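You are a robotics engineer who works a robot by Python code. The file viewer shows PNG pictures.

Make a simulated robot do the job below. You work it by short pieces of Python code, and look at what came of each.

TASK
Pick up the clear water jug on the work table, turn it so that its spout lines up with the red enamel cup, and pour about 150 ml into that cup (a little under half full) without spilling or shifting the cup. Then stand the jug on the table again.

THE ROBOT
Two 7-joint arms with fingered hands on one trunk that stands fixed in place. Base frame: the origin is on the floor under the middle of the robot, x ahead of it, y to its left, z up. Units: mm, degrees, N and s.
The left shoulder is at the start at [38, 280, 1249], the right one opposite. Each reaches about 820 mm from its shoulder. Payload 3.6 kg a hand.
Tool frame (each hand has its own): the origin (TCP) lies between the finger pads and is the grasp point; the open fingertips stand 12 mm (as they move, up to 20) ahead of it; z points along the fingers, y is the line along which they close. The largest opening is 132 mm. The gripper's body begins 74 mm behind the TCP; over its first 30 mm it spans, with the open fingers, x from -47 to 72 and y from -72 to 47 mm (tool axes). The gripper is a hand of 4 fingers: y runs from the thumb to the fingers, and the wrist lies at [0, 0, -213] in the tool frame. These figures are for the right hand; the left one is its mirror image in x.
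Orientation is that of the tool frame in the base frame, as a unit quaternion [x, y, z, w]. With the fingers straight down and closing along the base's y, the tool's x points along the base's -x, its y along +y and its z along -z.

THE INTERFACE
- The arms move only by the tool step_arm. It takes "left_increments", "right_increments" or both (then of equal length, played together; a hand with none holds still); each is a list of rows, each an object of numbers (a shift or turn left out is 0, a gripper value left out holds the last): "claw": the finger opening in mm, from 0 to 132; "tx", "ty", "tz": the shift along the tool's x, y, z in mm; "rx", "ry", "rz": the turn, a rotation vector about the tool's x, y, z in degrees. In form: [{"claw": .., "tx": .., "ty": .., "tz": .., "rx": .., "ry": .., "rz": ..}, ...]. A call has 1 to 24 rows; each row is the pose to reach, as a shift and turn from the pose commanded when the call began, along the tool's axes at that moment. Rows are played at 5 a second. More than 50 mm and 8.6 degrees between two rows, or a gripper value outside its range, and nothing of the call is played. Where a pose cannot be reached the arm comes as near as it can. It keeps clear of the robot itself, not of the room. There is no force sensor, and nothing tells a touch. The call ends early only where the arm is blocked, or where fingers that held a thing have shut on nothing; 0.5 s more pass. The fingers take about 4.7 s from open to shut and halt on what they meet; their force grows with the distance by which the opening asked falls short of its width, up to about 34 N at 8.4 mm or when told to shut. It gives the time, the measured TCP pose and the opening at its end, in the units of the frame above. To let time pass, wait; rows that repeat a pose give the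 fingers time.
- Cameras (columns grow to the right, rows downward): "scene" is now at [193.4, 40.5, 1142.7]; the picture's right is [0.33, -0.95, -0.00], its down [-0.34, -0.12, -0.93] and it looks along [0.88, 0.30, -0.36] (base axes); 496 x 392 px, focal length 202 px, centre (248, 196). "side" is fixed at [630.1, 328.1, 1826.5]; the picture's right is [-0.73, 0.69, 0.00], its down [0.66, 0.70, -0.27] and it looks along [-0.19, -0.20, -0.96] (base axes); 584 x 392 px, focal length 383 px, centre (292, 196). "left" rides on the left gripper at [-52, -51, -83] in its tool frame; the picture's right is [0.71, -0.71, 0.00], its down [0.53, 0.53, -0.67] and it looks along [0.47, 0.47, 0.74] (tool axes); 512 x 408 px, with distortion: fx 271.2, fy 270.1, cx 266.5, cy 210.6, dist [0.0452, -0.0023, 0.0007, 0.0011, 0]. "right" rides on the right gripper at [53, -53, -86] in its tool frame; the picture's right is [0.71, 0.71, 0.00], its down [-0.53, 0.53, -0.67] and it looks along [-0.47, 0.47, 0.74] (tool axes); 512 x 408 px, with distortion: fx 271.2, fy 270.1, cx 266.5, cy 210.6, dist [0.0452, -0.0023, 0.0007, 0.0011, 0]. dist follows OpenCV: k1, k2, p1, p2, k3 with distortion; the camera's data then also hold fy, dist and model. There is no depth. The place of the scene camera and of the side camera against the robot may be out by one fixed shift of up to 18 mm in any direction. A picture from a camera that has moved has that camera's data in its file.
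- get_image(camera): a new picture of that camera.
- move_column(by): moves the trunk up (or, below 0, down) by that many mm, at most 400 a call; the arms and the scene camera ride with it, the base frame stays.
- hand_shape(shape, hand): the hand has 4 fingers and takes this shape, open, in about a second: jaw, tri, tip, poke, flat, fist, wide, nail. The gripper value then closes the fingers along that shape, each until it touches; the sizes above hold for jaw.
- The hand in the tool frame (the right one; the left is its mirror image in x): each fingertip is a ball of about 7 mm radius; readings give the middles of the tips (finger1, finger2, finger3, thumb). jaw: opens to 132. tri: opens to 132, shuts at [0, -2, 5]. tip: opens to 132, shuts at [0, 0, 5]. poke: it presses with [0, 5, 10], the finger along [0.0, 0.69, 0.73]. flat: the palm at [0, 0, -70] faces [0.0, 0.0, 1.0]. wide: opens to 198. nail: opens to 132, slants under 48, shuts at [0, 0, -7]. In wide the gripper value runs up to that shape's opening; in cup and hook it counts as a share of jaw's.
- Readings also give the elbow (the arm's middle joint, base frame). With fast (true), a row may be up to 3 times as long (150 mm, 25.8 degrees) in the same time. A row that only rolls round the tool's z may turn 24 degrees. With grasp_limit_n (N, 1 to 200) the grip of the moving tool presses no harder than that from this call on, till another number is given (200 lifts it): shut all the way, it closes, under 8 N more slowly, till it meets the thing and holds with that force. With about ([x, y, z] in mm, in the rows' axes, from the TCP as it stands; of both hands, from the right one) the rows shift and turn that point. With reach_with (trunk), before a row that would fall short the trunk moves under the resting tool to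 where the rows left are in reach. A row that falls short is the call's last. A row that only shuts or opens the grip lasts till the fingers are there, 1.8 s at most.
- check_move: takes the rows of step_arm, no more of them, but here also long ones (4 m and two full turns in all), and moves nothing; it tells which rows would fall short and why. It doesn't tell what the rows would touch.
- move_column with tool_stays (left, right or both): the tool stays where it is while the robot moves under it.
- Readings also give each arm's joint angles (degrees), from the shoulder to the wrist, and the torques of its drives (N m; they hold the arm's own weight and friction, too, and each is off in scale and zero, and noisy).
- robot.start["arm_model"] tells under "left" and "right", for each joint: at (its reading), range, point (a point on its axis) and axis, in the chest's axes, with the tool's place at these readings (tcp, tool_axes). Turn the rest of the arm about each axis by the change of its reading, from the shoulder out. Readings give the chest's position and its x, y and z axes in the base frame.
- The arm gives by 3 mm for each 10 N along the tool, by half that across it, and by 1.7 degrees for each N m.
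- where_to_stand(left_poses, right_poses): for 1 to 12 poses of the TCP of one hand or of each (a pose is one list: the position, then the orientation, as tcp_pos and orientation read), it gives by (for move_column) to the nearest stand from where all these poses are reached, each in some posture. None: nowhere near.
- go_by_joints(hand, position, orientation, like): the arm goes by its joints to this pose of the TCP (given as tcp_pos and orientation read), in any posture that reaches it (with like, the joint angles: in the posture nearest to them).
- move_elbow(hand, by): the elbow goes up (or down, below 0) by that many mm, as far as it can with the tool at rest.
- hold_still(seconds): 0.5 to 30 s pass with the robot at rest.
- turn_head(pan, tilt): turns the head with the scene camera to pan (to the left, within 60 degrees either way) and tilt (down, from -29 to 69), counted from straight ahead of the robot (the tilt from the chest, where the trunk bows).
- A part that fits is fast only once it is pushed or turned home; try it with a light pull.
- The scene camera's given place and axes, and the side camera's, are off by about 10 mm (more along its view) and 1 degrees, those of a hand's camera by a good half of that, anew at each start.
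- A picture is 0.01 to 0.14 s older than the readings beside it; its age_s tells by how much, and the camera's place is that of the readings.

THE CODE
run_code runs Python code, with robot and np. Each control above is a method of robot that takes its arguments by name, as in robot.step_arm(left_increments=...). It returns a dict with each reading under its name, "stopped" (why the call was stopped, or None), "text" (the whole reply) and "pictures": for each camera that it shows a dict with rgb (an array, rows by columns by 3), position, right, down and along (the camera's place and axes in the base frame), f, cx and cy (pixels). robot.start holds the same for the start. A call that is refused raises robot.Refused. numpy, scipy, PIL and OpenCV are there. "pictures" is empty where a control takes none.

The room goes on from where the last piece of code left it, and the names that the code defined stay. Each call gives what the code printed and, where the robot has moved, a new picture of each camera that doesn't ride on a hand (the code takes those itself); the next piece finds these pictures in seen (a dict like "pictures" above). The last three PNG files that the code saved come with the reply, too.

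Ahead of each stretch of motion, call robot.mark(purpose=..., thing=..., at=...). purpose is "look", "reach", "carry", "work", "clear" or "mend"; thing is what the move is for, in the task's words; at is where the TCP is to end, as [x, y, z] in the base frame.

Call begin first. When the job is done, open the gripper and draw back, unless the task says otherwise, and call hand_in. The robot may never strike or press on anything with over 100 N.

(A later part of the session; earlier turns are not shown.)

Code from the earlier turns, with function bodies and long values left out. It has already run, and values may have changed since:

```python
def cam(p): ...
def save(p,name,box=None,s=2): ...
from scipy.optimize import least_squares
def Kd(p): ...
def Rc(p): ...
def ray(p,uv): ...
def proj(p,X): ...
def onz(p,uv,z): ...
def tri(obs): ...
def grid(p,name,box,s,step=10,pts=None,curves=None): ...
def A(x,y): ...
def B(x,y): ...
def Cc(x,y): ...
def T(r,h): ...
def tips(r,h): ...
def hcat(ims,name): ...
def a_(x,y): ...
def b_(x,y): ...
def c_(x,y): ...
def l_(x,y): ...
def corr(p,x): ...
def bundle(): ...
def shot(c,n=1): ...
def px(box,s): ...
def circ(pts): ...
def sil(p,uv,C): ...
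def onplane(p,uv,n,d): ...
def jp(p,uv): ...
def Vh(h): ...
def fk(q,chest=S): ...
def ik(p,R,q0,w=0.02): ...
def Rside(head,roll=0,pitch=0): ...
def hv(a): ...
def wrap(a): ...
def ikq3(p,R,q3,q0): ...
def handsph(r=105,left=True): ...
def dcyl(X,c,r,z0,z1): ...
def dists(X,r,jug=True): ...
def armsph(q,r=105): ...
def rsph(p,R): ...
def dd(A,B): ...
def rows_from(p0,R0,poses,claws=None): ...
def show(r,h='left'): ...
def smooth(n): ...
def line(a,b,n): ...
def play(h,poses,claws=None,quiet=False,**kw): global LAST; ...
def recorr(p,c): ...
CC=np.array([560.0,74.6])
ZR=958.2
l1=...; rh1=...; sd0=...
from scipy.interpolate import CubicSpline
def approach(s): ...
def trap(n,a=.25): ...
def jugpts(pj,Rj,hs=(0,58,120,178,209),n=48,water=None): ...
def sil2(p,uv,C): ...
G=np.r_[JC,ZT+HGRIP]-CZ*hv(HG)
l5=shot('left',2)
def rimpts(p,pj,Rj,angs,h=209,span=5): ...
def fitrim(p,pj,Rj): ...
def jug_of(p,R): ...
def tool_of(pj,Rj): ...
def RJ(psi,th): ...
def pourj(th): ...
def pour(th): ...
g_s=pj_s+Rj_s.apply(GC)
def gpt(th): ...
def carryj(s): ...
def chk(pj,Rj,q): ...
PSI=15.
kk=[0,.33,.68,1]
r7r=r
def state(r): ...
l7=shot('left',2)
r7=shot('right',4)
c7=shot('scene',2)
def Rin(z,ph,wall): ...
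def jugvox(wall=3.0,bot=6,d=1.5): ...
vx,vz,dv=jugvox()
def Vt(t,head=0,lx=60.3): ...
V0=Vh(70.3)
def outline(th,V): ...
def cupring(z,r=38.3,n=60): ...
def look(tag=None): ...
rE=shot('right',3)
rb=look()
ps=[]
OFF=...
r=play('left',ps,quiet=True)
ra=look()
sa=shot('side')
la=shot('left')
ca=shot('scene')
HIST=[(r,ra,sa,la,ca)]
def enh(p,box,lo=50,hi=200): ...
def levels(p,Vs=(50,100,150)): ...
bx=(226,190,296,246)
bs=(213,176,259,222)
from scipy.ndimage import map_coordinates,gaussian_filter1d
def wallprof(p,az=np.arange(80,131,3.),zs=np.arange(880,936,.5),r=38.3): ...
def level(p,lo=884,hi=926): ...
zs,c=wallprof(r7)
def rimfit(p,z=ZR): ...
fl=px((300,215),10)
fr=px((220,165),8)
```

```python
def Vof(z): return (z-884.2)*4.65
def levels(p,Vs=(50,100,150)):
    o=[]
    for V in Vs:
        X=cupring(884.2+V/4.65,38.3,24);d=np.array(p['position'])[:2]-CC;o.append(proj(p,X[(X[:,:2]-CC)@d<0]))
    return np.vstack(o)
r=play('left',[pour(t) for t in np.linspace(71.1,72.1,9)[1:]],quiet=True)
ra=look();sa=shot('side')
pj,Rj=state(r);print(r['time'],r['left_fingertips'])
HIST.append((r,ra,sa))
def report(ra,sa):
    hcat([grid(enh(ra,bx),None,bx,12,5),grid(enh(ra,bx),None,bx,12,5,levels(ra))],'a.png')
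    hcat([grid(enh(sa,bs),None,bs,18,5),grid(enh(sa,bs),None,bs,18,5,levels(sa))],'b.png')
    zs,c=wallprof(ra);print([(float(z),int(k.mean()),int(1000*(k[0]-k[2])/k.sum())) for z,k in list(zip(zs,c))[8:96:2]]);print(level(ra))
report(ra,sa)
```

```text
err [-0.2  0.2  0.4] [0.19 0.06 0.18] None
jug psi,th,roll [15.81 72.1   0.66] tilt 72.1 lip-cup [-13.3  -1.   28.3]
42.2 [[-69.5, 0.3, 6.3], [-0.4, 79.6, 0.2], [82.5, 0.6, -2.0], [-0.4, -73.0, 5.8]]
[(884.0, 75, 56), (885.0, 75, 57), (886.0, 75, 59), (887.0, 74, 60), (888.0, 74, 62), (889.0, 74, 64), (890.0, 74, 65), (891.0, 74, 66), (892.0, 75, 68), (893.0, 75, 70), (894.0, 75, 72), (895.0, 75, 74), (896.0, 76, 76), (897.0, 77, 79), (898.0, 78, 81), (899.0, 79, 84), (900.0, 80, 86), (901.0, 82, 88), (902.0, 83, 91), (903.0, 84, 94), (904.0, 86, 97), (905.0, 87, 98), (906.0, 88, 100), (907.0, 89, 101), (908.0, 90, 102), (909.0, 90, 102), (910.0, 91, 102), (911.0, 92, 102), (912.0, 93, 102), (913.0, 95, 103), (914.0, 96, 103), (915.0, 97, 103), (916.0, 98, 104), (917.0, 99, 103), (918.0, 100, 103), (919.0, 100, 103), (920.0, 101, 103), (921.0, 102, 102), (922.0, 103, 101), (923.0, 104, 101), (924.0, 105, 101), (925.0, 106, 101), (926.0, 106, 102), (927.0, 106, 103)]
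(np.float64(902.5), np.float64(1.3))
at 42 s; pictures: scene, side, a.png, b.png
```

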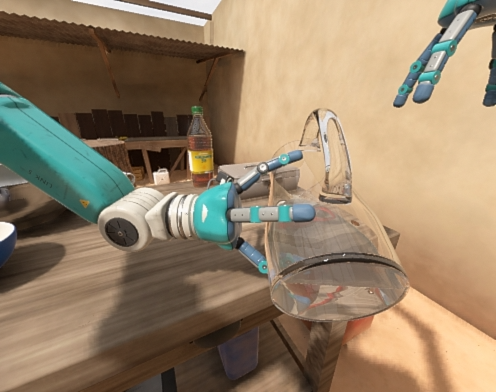

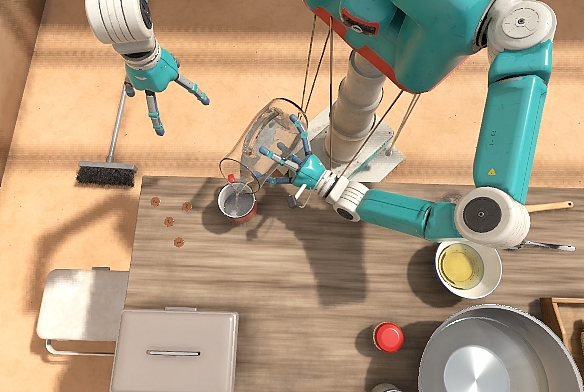

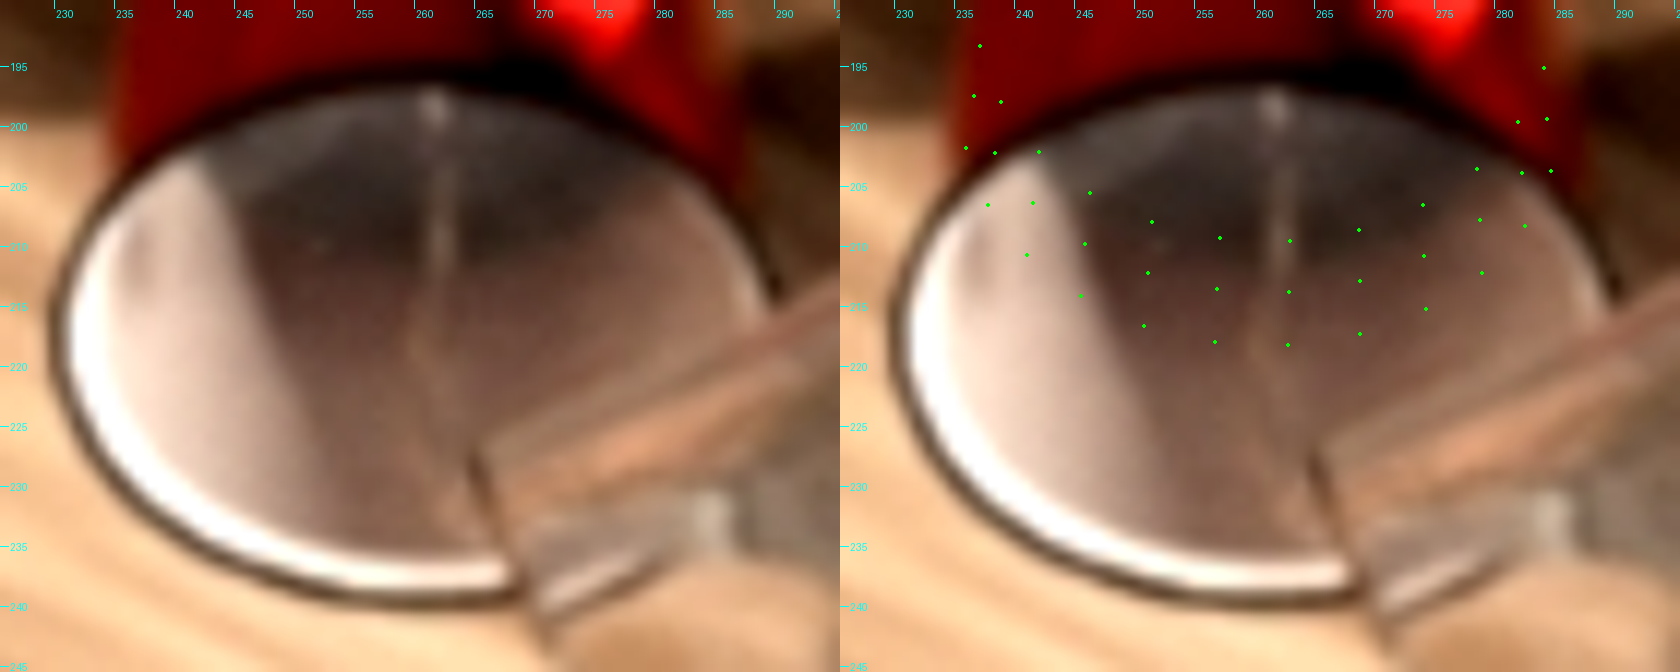

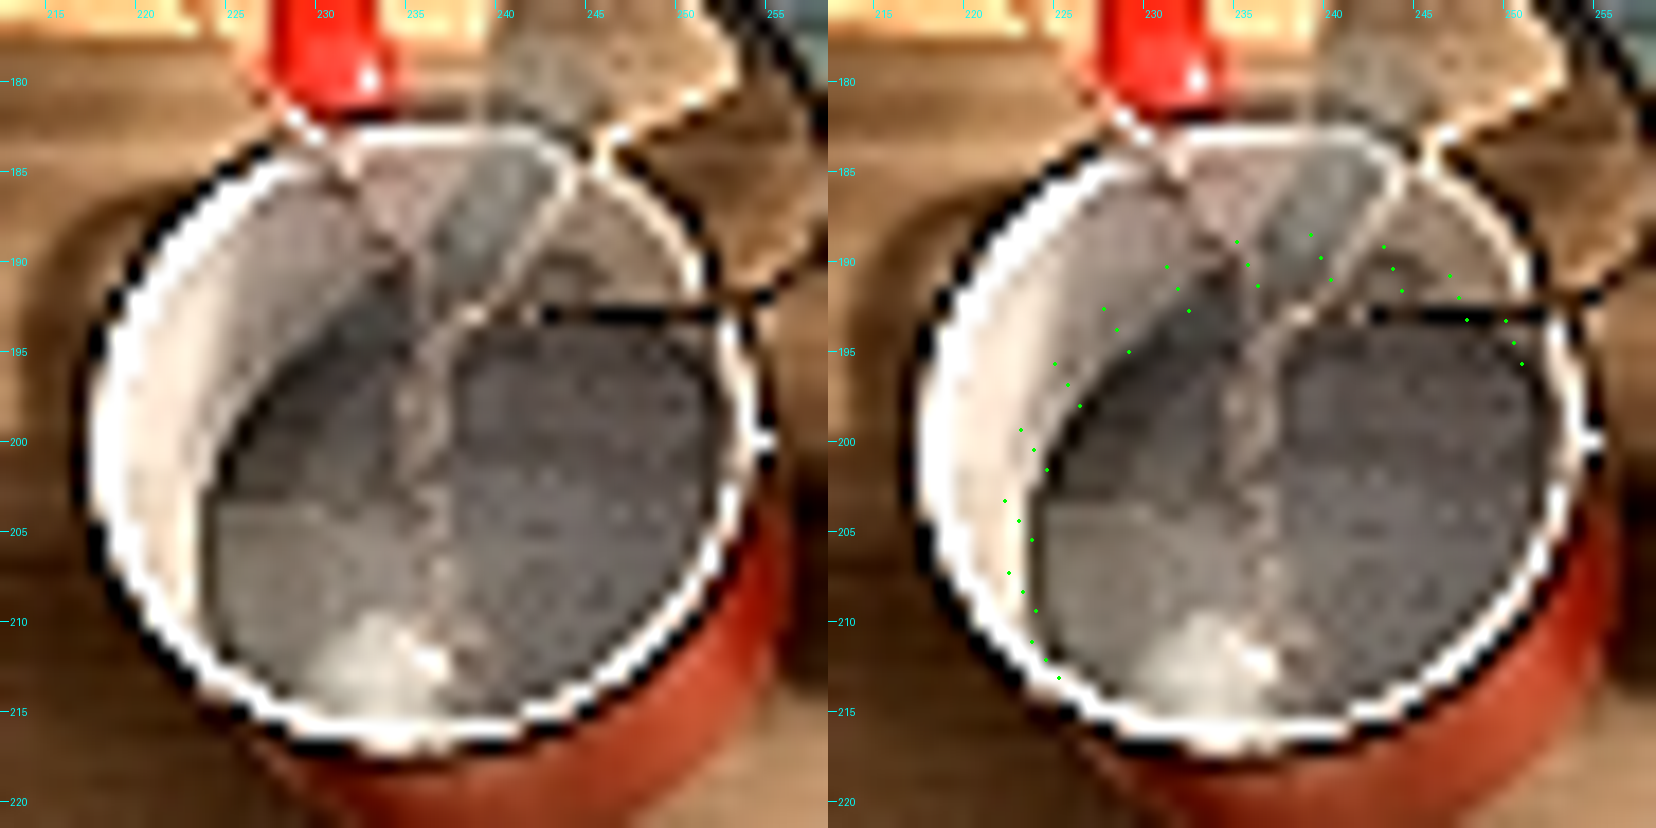

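```python
r_a=look()
r=play('left',[pour(t) for t in np.linspace(72.1,73.0,8)[1:]],quiet=True)
ra=look();sa=shot('side')
pj,Rj=state(r);print(r['time'],r['left_fingertips'])
HIST.append((r,ra,sa))
report(ra,sa)
def lum(p,box,lo=45,hi=130):
    q=dict(p);g=p['rgb'].astype(float)@[.299,.587,.114];q['rgb']=np.repeat(np.clip((g-lo)/(hi-lo)*255,0,255)[...,None],3,2);return q
hcat([grid(enh(p,bx,45,150),None,bx,8,5,levels(p)) for p in(HIST[1][1],r_a,ra)],'c.png')
```

```text
err [ 0.2 -1.  -0.3] [0.06 0.31 0.19] None
jug psi,th,roll [15.65 73.29  0.48] tilt 73.29 lip-cup [-13.   -2.3  26.7]
47.0 [[-69.5, 0.3, 6.3], [-0.4, 79.6, 0.2], [82.5, 0.6, -2.0], [-0.4, -73.0, 5.8]]
[(884.0, 72, 52), (885.0, 70, 51), (886.0, 69, 52), (887.0, 68, 52), (888.0, 67, 53), (889.0, 67, 54), (890.0, 67, 56), (891.0, 66, 58), (892.0, 66, 61), (893.0, 67, 64), (894.0, 67, 67), (895.0, 67, 69), (896.0, 68, 71), (897.0, 68, 73), (898.0, 69, 75), (899.0, 69, 77), (900.0, 70, 78), (901.0, 71, 79), (902.0, 73, 81), (903.0, 75, 84), (904.0, 77, 87), (905.0, 79, 91), (906.0, 80, 95), (907.0, 82, 98), (908.0, 83, 101), (909.0, 83, 103), (910.0, 84, 105), (911.0, 85, 107), (912.0, 85, 107), (913.0, 86, 107), (914.0, 87, 107), (915.0, 87, 106), (916.0, 88, 107), (917.0, 89, 106), (918.0, 90, 106), (919.0, 92, 105), (920.0, 94, 103), (921.0, 96, 102), (922.0, 98, 102), (923.0, 99, 101), (924.0, 100, 102), (925.0, 101, 103), (926.0, 102, 103), (927.0, 103, 103)]
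(np.float64(905.0), np.float64(1.9))
at 47 s; pictures: scene, side, a.png, b.png, c.png
```

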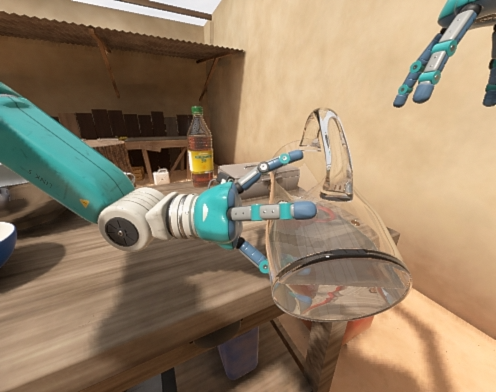

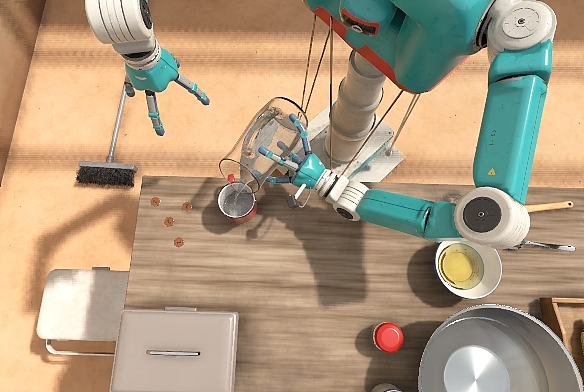

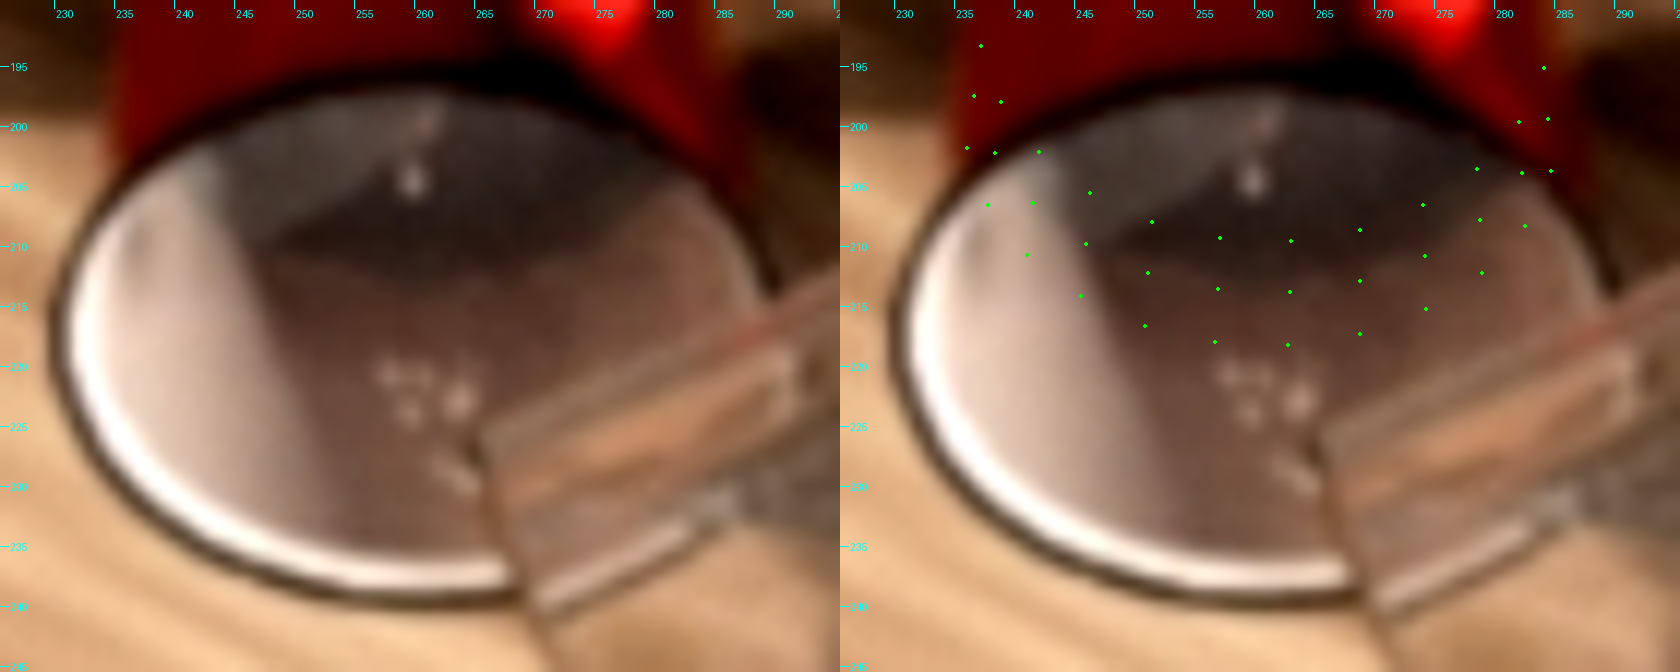

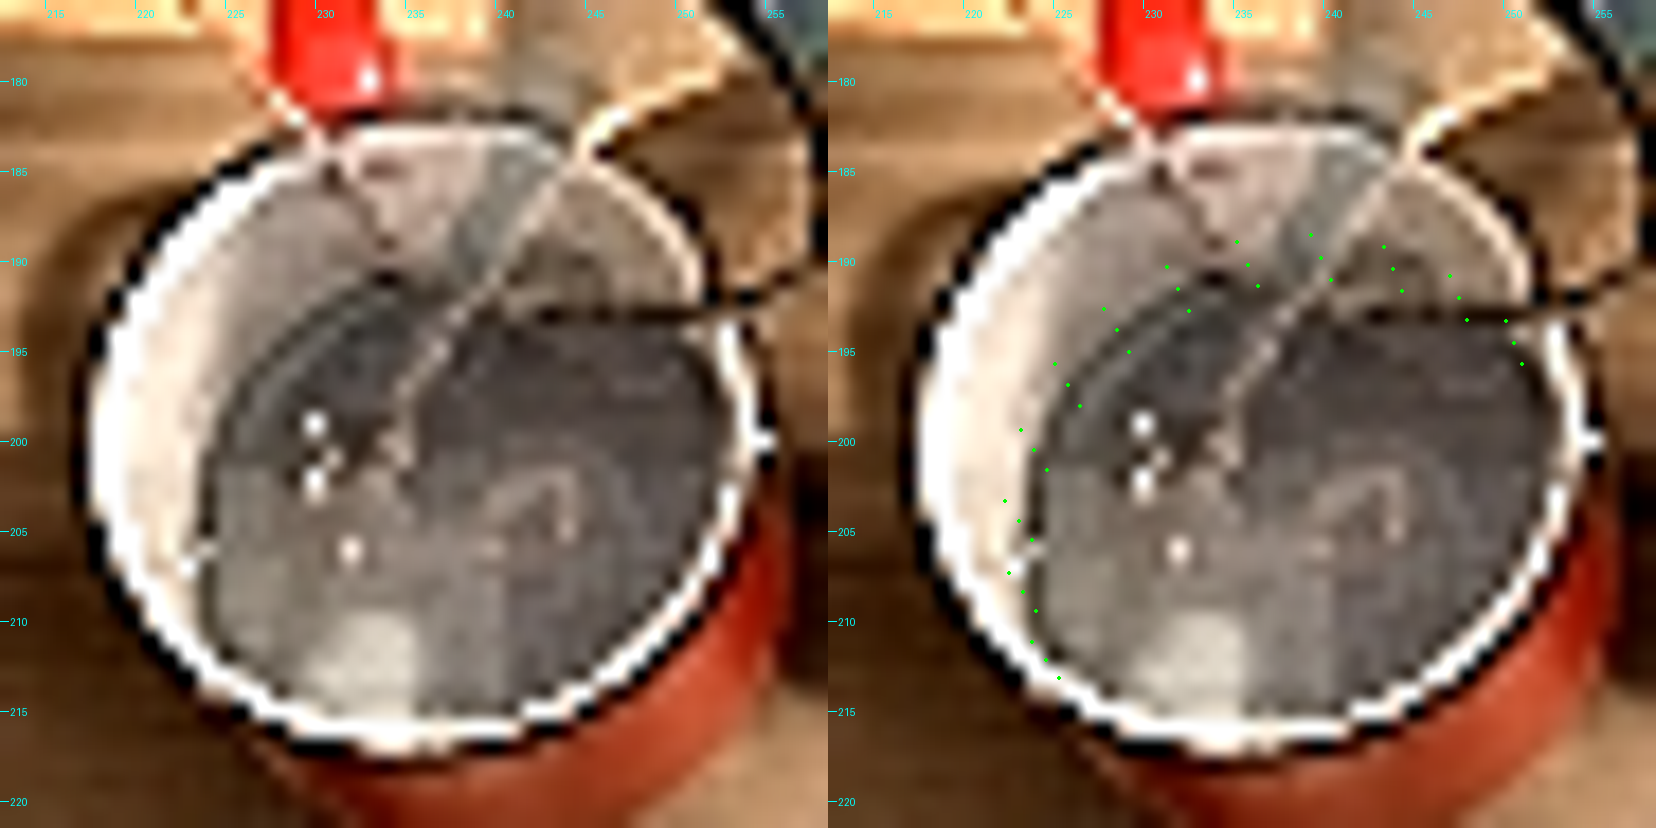

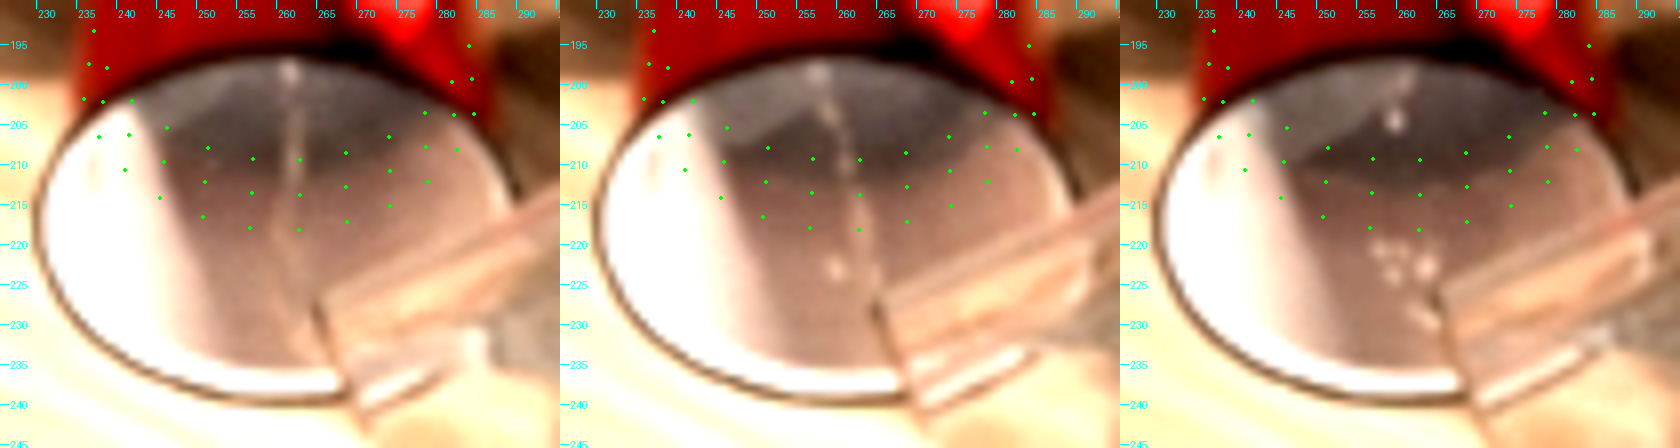

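```python
def Vc(t,head=0):
    t=np.radians(t);hh=np.linspace(150,209,60);cr=(hh*np.cos(t)-Rin(hh,0,3)*np.sin(t)).max()
    return np.clip((cr+head-(vz*np.cos(t)-vx*np.sin(t)))/1.5+.5,0,1).sum()*dv
print([(t,round(V0-Vc(t)),round(V0-Vc(t,4))) for t in(66,67,68,69,70,71,72,73,74,75,76)])
r_a=look()
r=play('left',[pour(t) for t in np.linspace(73.0,74.0,7)[1:]],quiet=True)
ra=look();sa=shot('side');la=shot('left');ca=shot('scene')
pj,Rj=state(r);print(r['time'],r['left_fingertips'])
HIST.append((r,ra,sa,la,ca))
zs,c=wallprof(ra);print([(float(z),int(k.mean()),int(1000*(k[0]-k[2])/k.sum())) for z,k in list(zip(zs,c))[36:90:2]]);print(level(r_a),level(ra))
hcat([grid(enh(p,bx,45,160),None,bx,12,5,levels(p)) for p in(r_a,ra)],'a.png')
hcat([grid(enh(sa,bs),None,bs,18,5,levels(sa)),grid(la,None,(110,0,380,360),2.6,20,proj(la,pj+Rj.apply(outline(Rj.as_euler('ZYX',degrees=True)[1],V0-125))))],'b.png')
```

```text
[(66, -54, -125), (67, -21, -92), (68, 12, -59), (69, 44, -26), (70, 75, 5), (71, 106, 37), (72, 136, 67), (73, 165, 97), (74, 194, 127), (75, 222, 156), (76, 249, 184)]
  err [0.9 0.9 0.3] [ 0.06 -0.26  0.3 ] None
jug psi,th,roll [ 1.526e+01  7.373e+01 -5.000e-02] tilt 73.73 lip-cup [-12.   -0.2  28.1]
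52.1 [[-69.5, 0.3, 6.3], [-0.4, 79.6, 0.2], [82.5, 0.6, -2.0], [-0.4, -73.0, 5.8]]
[(898.0, 79, 66), (899.0, 80, 68), (900.0, 80, 70), (901.0, 81, 71), (902.0, 82, 72), (903.0, 82, 72), (904.0, 83, 72), (905.0, 84, 72), (906.0, 84, 73), (907.0, 85, 74), (908.0, 86, 76), (909.0, 87, 79), (910.0, 89, 81), (911.0, 91, 84), (912.0, 94, 87), (913.0, 96, 89), (914.0, 98, 93), (915.0, 99, 96), (916.0, 100, 99), (917.0, 100, 102), (918.0, 101, 103), (919.0, 102, 104), (920.0, 103, 104), (921.0, 104, 104), (922.0, 105, 104), (923.0, 106, 103), (924.0, 107, 103)]
(np.float64(909.5), np.float64(1.7)) (np.float64(913.5), np.float64(1.7))
at 52 s; pictures: scene, side, a.png, b.png
```

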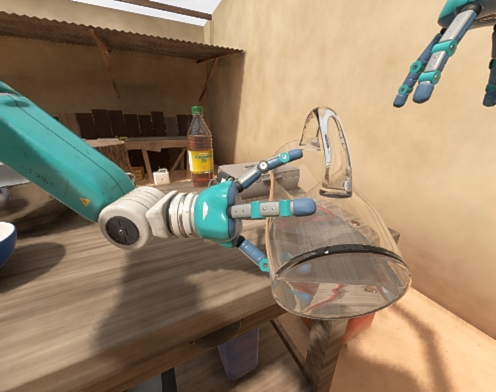

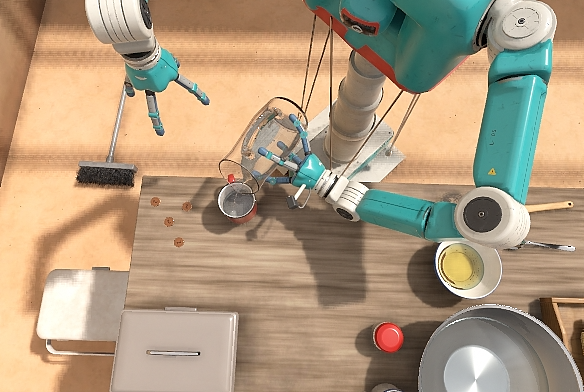

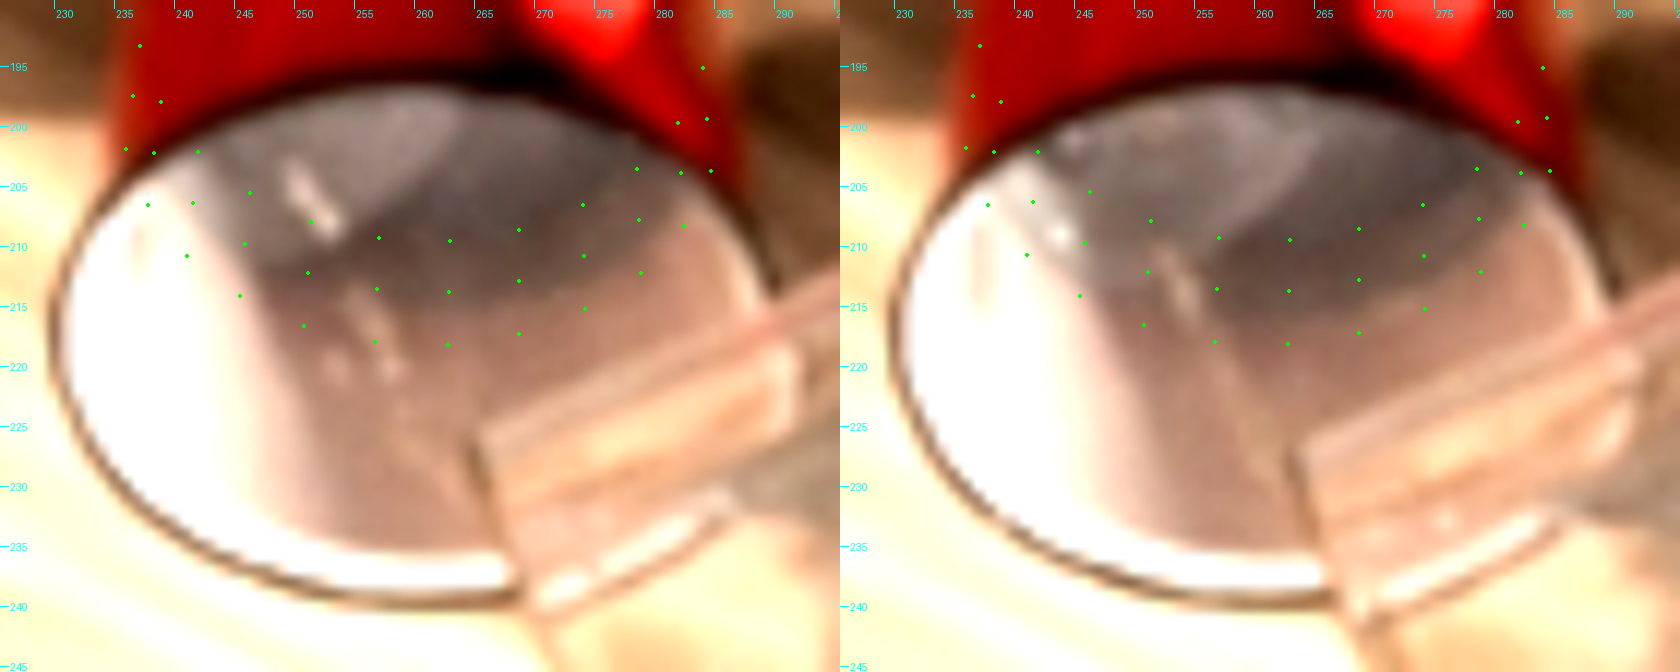

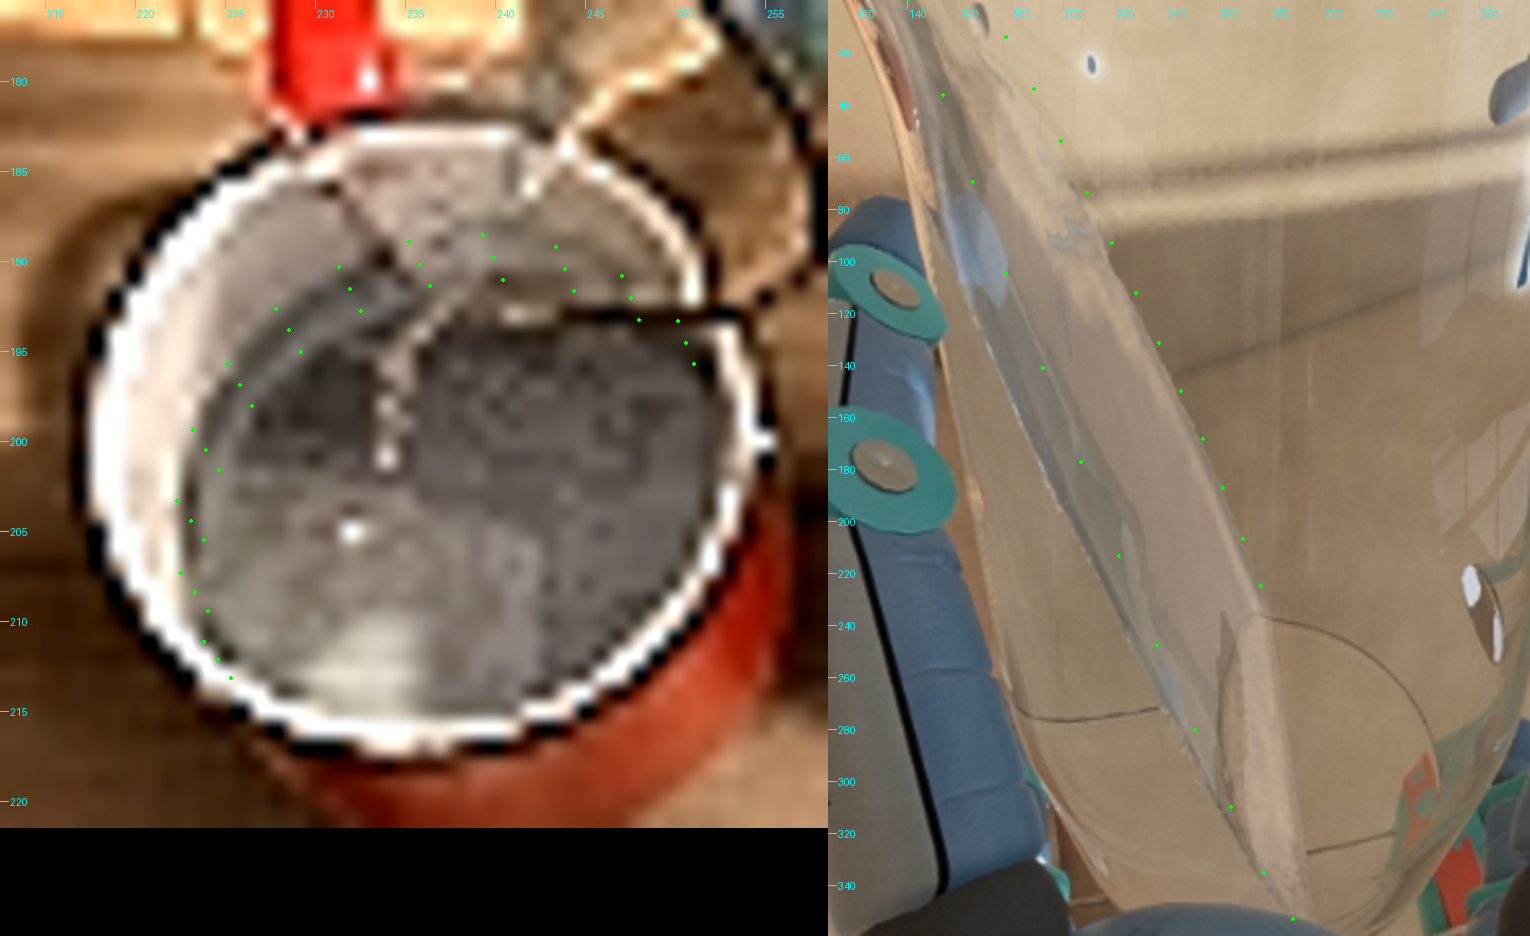

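```python
ims=[]
for rr,p,V in[(r7r,l7,0),(HIST[0][0],HIST[0][3],36),(HIST[-1][0],HIST[-1][3],129)]:
    pj,Rj=jug_of(*T(rr,'left'));th=Rj.as_euler('ZYX',degrees=True)[1]
    ims.append(grid(enh(p,None,70,190),None,(150,80,350,360),3.2,20,proj(p,pj+Rj.apply(outline(th,V0-V)))))
hcat(ims,'a.png')
ims=[]
for rr,p,V in[(r7r,c7,0),(HIST[0][0],HIST[0][4],36),(HIST[-1][0],HIST[-1][4],129)]:
    pj,Rj=jug_of(*T(rr,'left'));th=Rj.as_euler('ZYX',degrees=True)[1]
    ims.append(grid(p,None,(260,180,420,335),4,20,proj(p,pj+Rj.apply(outline(th,V0-V)))))
hcat(ims,'b.png')
ims=[]
for rr,p,V in[(r7r,r7,0),(HIST[0][0],HIST[0][1],36),(HIST[-1][0],HIST[-1][1],129)]:
    pj,Rj=jug_of(*T(rr,'left'));th=Rj.as_euler('ZYX',degrees=True)[1]
    ims.append(grid(p,None,(260,140,420,295),4,20,proj(p,pj+Rj.apply(outline(th,V0-V)))))
hcat(ims,'c.png')
```

```text
at 52 s; pictures: a.png, b.png, c.png
```

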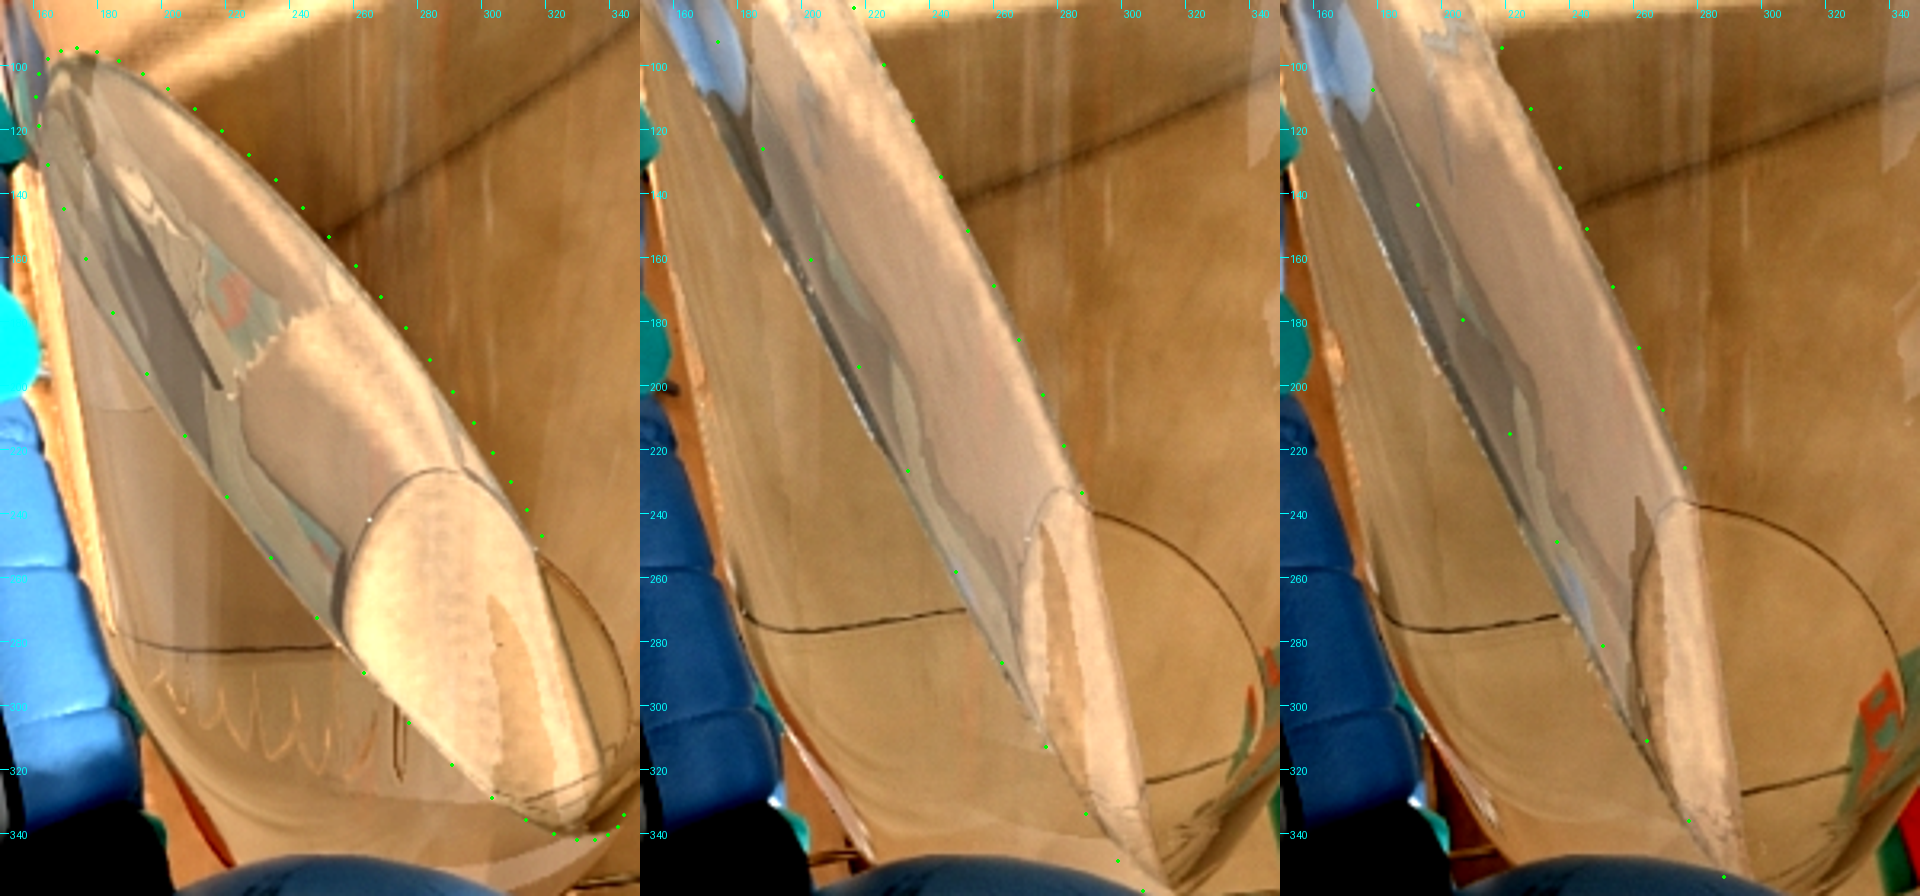

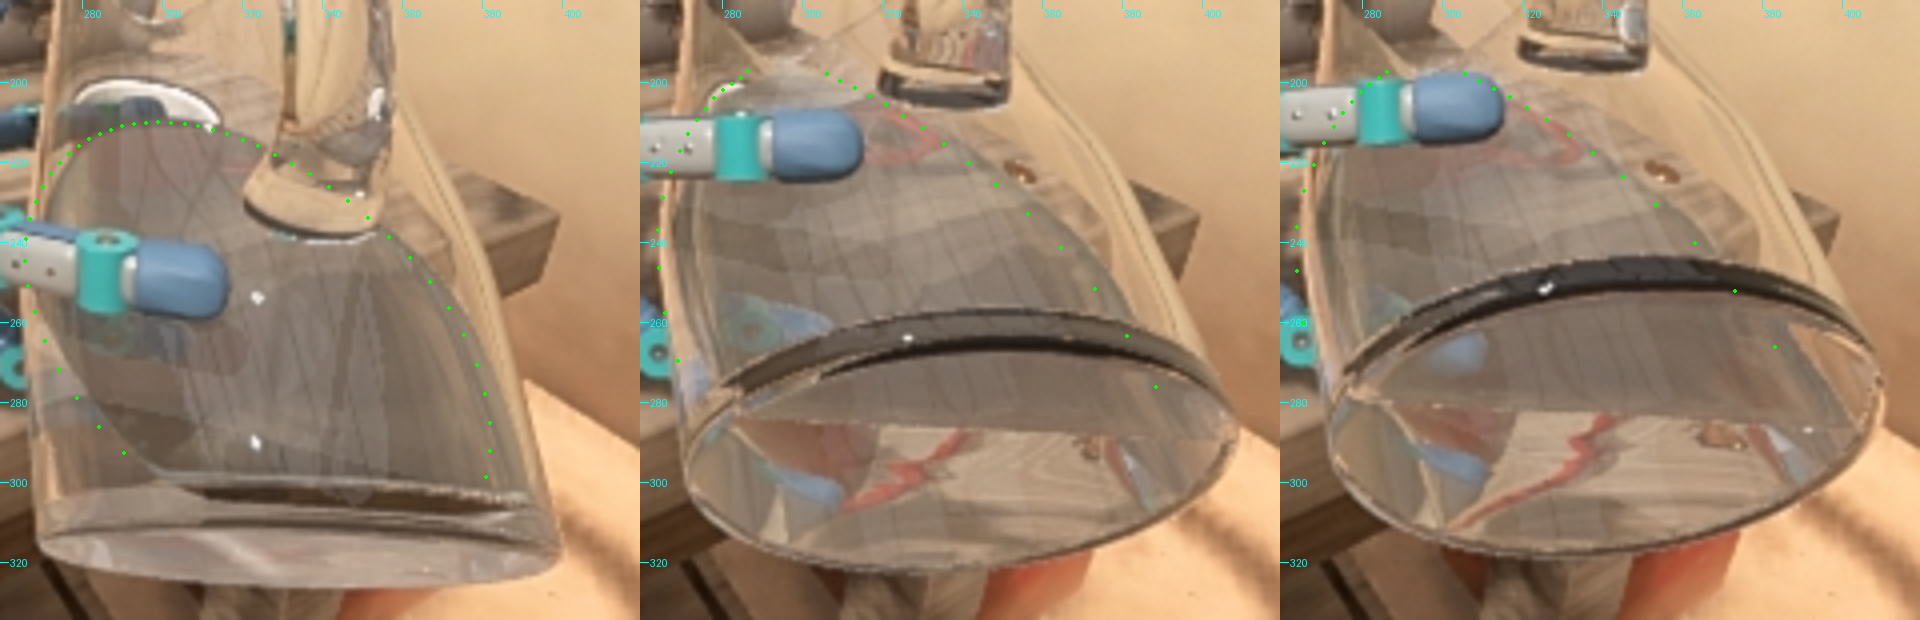

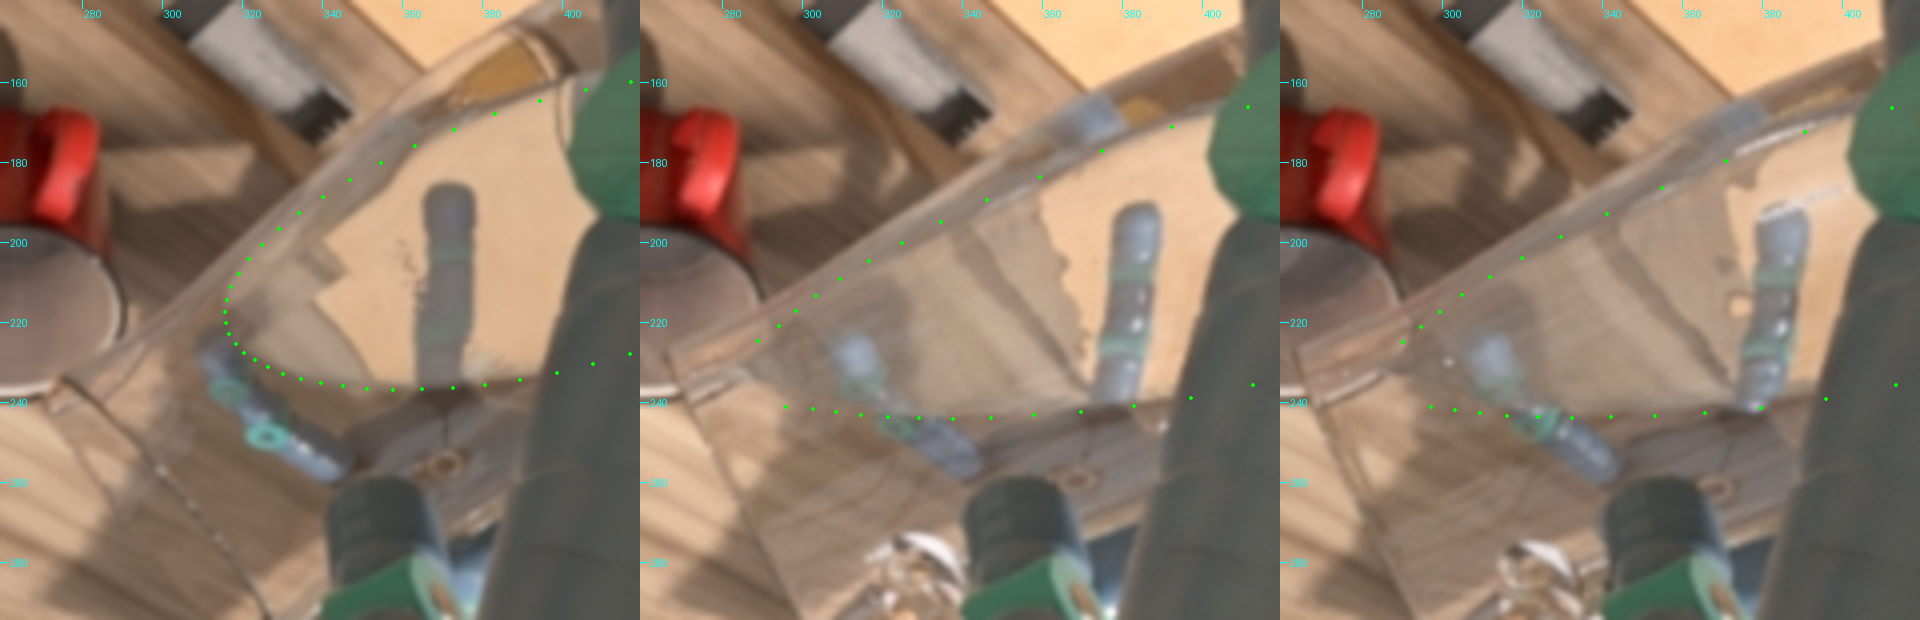

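```python
r_a=look();z=level(r_a,905,926)[0];print('level',z,Vof(z-1.5))
pre=[]
if z<916.4: pre=[74.15,74.3,74.4,74.5,74.55] if z>=915 else [74.15,74.3,74.4,74.5,74.55,74.6,74.65,74.7,74.75]
back=[73.3,71.8,70,68,66,64,62,60.5,60]
r=play('left',[pour(t) for t in pre+back],quiet=True)
ra=look();sa=shot('side')
pj,Rj=state(r);print(r['time'],r['left_fingertips']);r8r=r
zs,c=wallprof(ra);print([(float(z),int(k.mean()),int(1000*(k[0]-k[2])/k.sum())) for z,k in list(zip(zs,c))[46:100:2]]);print(level(ra,905,930))
hcat([grid(enh(p,bx,45,160),None,bx,12,5,levels(p)) for p in(r_a,ra)],'a.png')
hcat([grid(enh(sa,bs),None,bs,18,5,levels(sa))],'b.png')
```

```text
level 915.5 138.5699999999998
  err [-1.7  0.2 -0. ] [0.27 0.21 0.23] None
jug psi,th,roll [15.79 60.13  0.64] tilt 60.13 lip-cup [-17.8  -1.8  44.4]
58.3 [[-69.5, 0.3, 6.3], [-0.4, 79.6, 0.2], [82.5, 0.6, -2.0], [0.0, -74.1, 4.8]]
[(903.0, 85, 79), (904.0, 86, 80), (905.0, 87, 80), (906.0, 88, 80), (907.0, 89, 79), (908.0, 91, 78), (909.0, 92, 77), (910.0, 93, 76), (911.0, 93, 74), (912.0, 94, 73), (913.0, 94, 73), (914.0, 93, 74), (915.0, 93, 77), (916.0, 93, 80), (917.0, 95, 83), (918.0, 98, 86), (919.0, 103, 88), (920.0, 107, 91), (921.0, 110, 94), (922.0, 113, 97), (923.0, 115, 99), (924.0, 116, 102), (925.0, 117, 103), (926.0, 118, 104), (927.0, 119, 105), (928.0, 120, 106), (929.0, 120, 106)]
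(np.float64(916.0), np.float64(1.6))
at 58 s; pictures: scene, side, a.png, b.png
```

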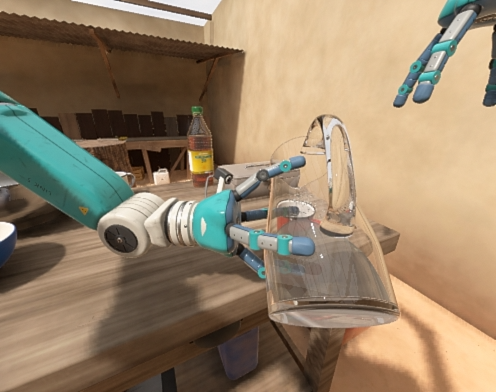

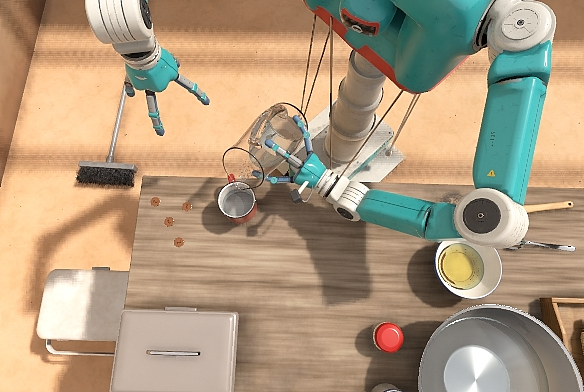

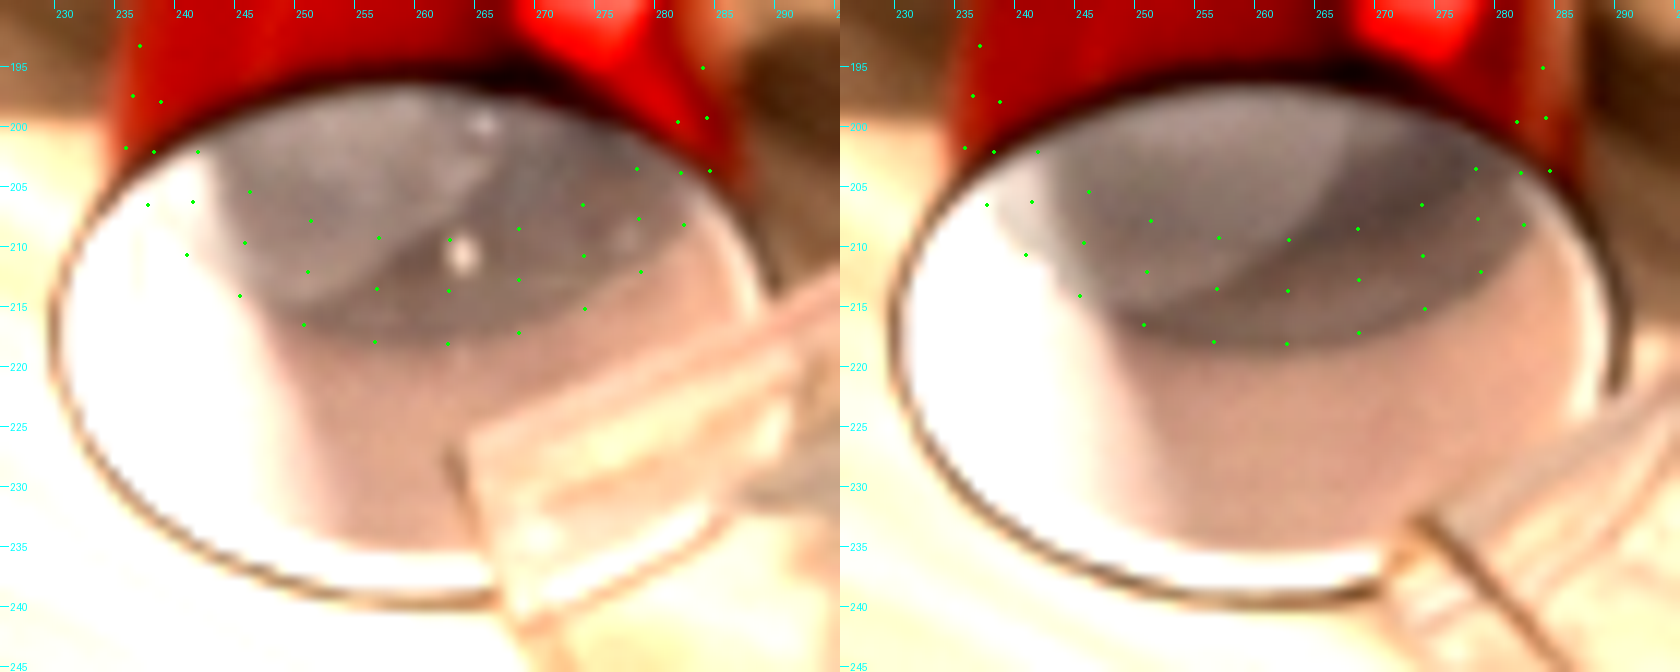

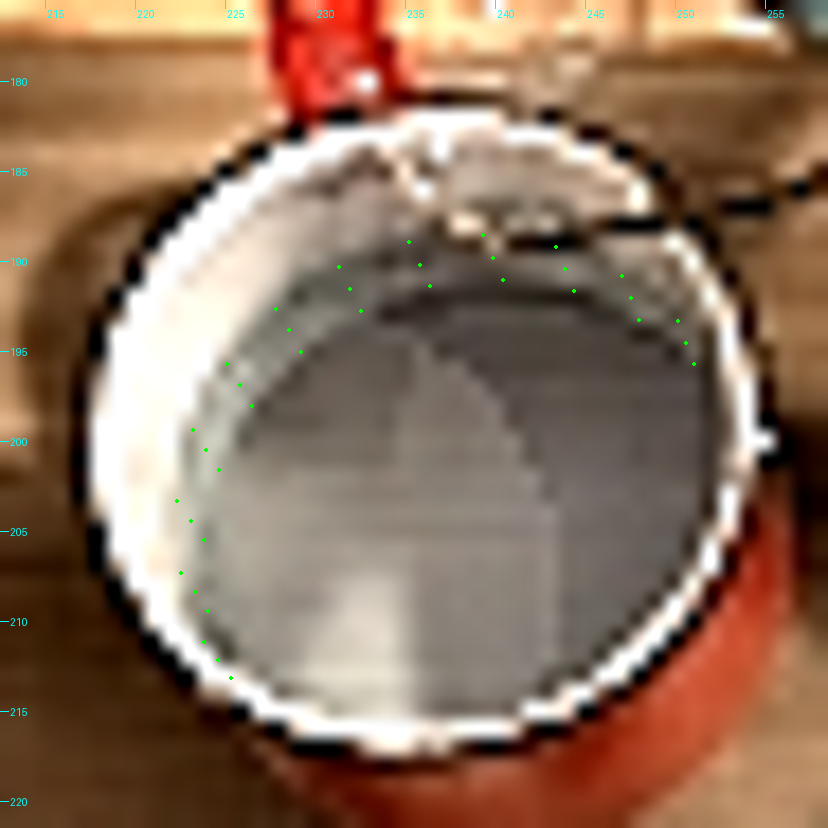

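```python
r9=shot('right',3);l9=shot('left',2)
robot.mark(purpose='carry',thing='clear water jug',at=G.round(1).tolist())
OFF0=OFF.copy();ps=[]
for s in trap(10,.3):
    OFF=OFF0*(1-s);ps.append(pour(60-35*s))
r=play('left',ps,quiet=True);print(r['left_fingertips'])
assert not r['stopped'] and r['left_width']>134
csp=CubicSpline(kk,np.array([g_s-[0,0,10],[522,298,1036],[442,176,1048],gpt(25)]),bc_type='natural')
r=play('left',[tool_of(*carryj(max(0,1-s))) for s in trap(24,.2)]);r10r=r
l10=shot('left',2);s10=shot('side',2);r10=shot('right',2)
pj,Rj=jug_of(*T(r,'left'));print(pj.round(1),Rj.as_euler('ZYX',degrees=True).round(2),fitrim(s10,pj,Rj))
hcat([grid(l5,None,(0,0,512,408),1.7,0),grid(l10,None,(0,0,512,408),1.7,0)],'a.png')
grid(r10,'b.png',(130,100,400,390),4,20)
```

```text
err [0.6 0.5 0.5] [0.05 0.31 0.03] None
[[-69.5, 0.3, 6.3], [-0.4, 79.6, 0.2], [82.5, 0.6, -2.0], [0.0, -74.1, 4.8]]
t 66.2 stopped None
  tcp_pos [603.9, 369.1, 995.2]
  orientation [-0.519, 0.489, 0.026, 0.7]
  width 136.4
  fingertips [[-69.2, 0.5, 4.8], [0.3, 79.1, 1.5], [82.5, 0.6, -2.0], [0.0, -74.1, 4.8]]
  joint angles [48.6, 36.2, -66.2, 80.6, -25.8, -100.3, -121.2]
  joint torques [20.89, 5.39, 6.9, 1.88, -3.91, -1.03, 0.08]
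  elbow [272.1, 410.3, 1084.0]
  chest [3.9, -0.2, 1238.4]
  err [0.3 1.  1.4] [-0.64  0.82 -0.17] None
[614.1 378.9 891.3] [143.72  -0.28   1.  ] (array([ 0.23,  0.42, 48.73,  0.38, 12.89,  0.33]), np.float64(0.35), 105)
at 66 s; pictures: scene, side, a.png, b.png
```

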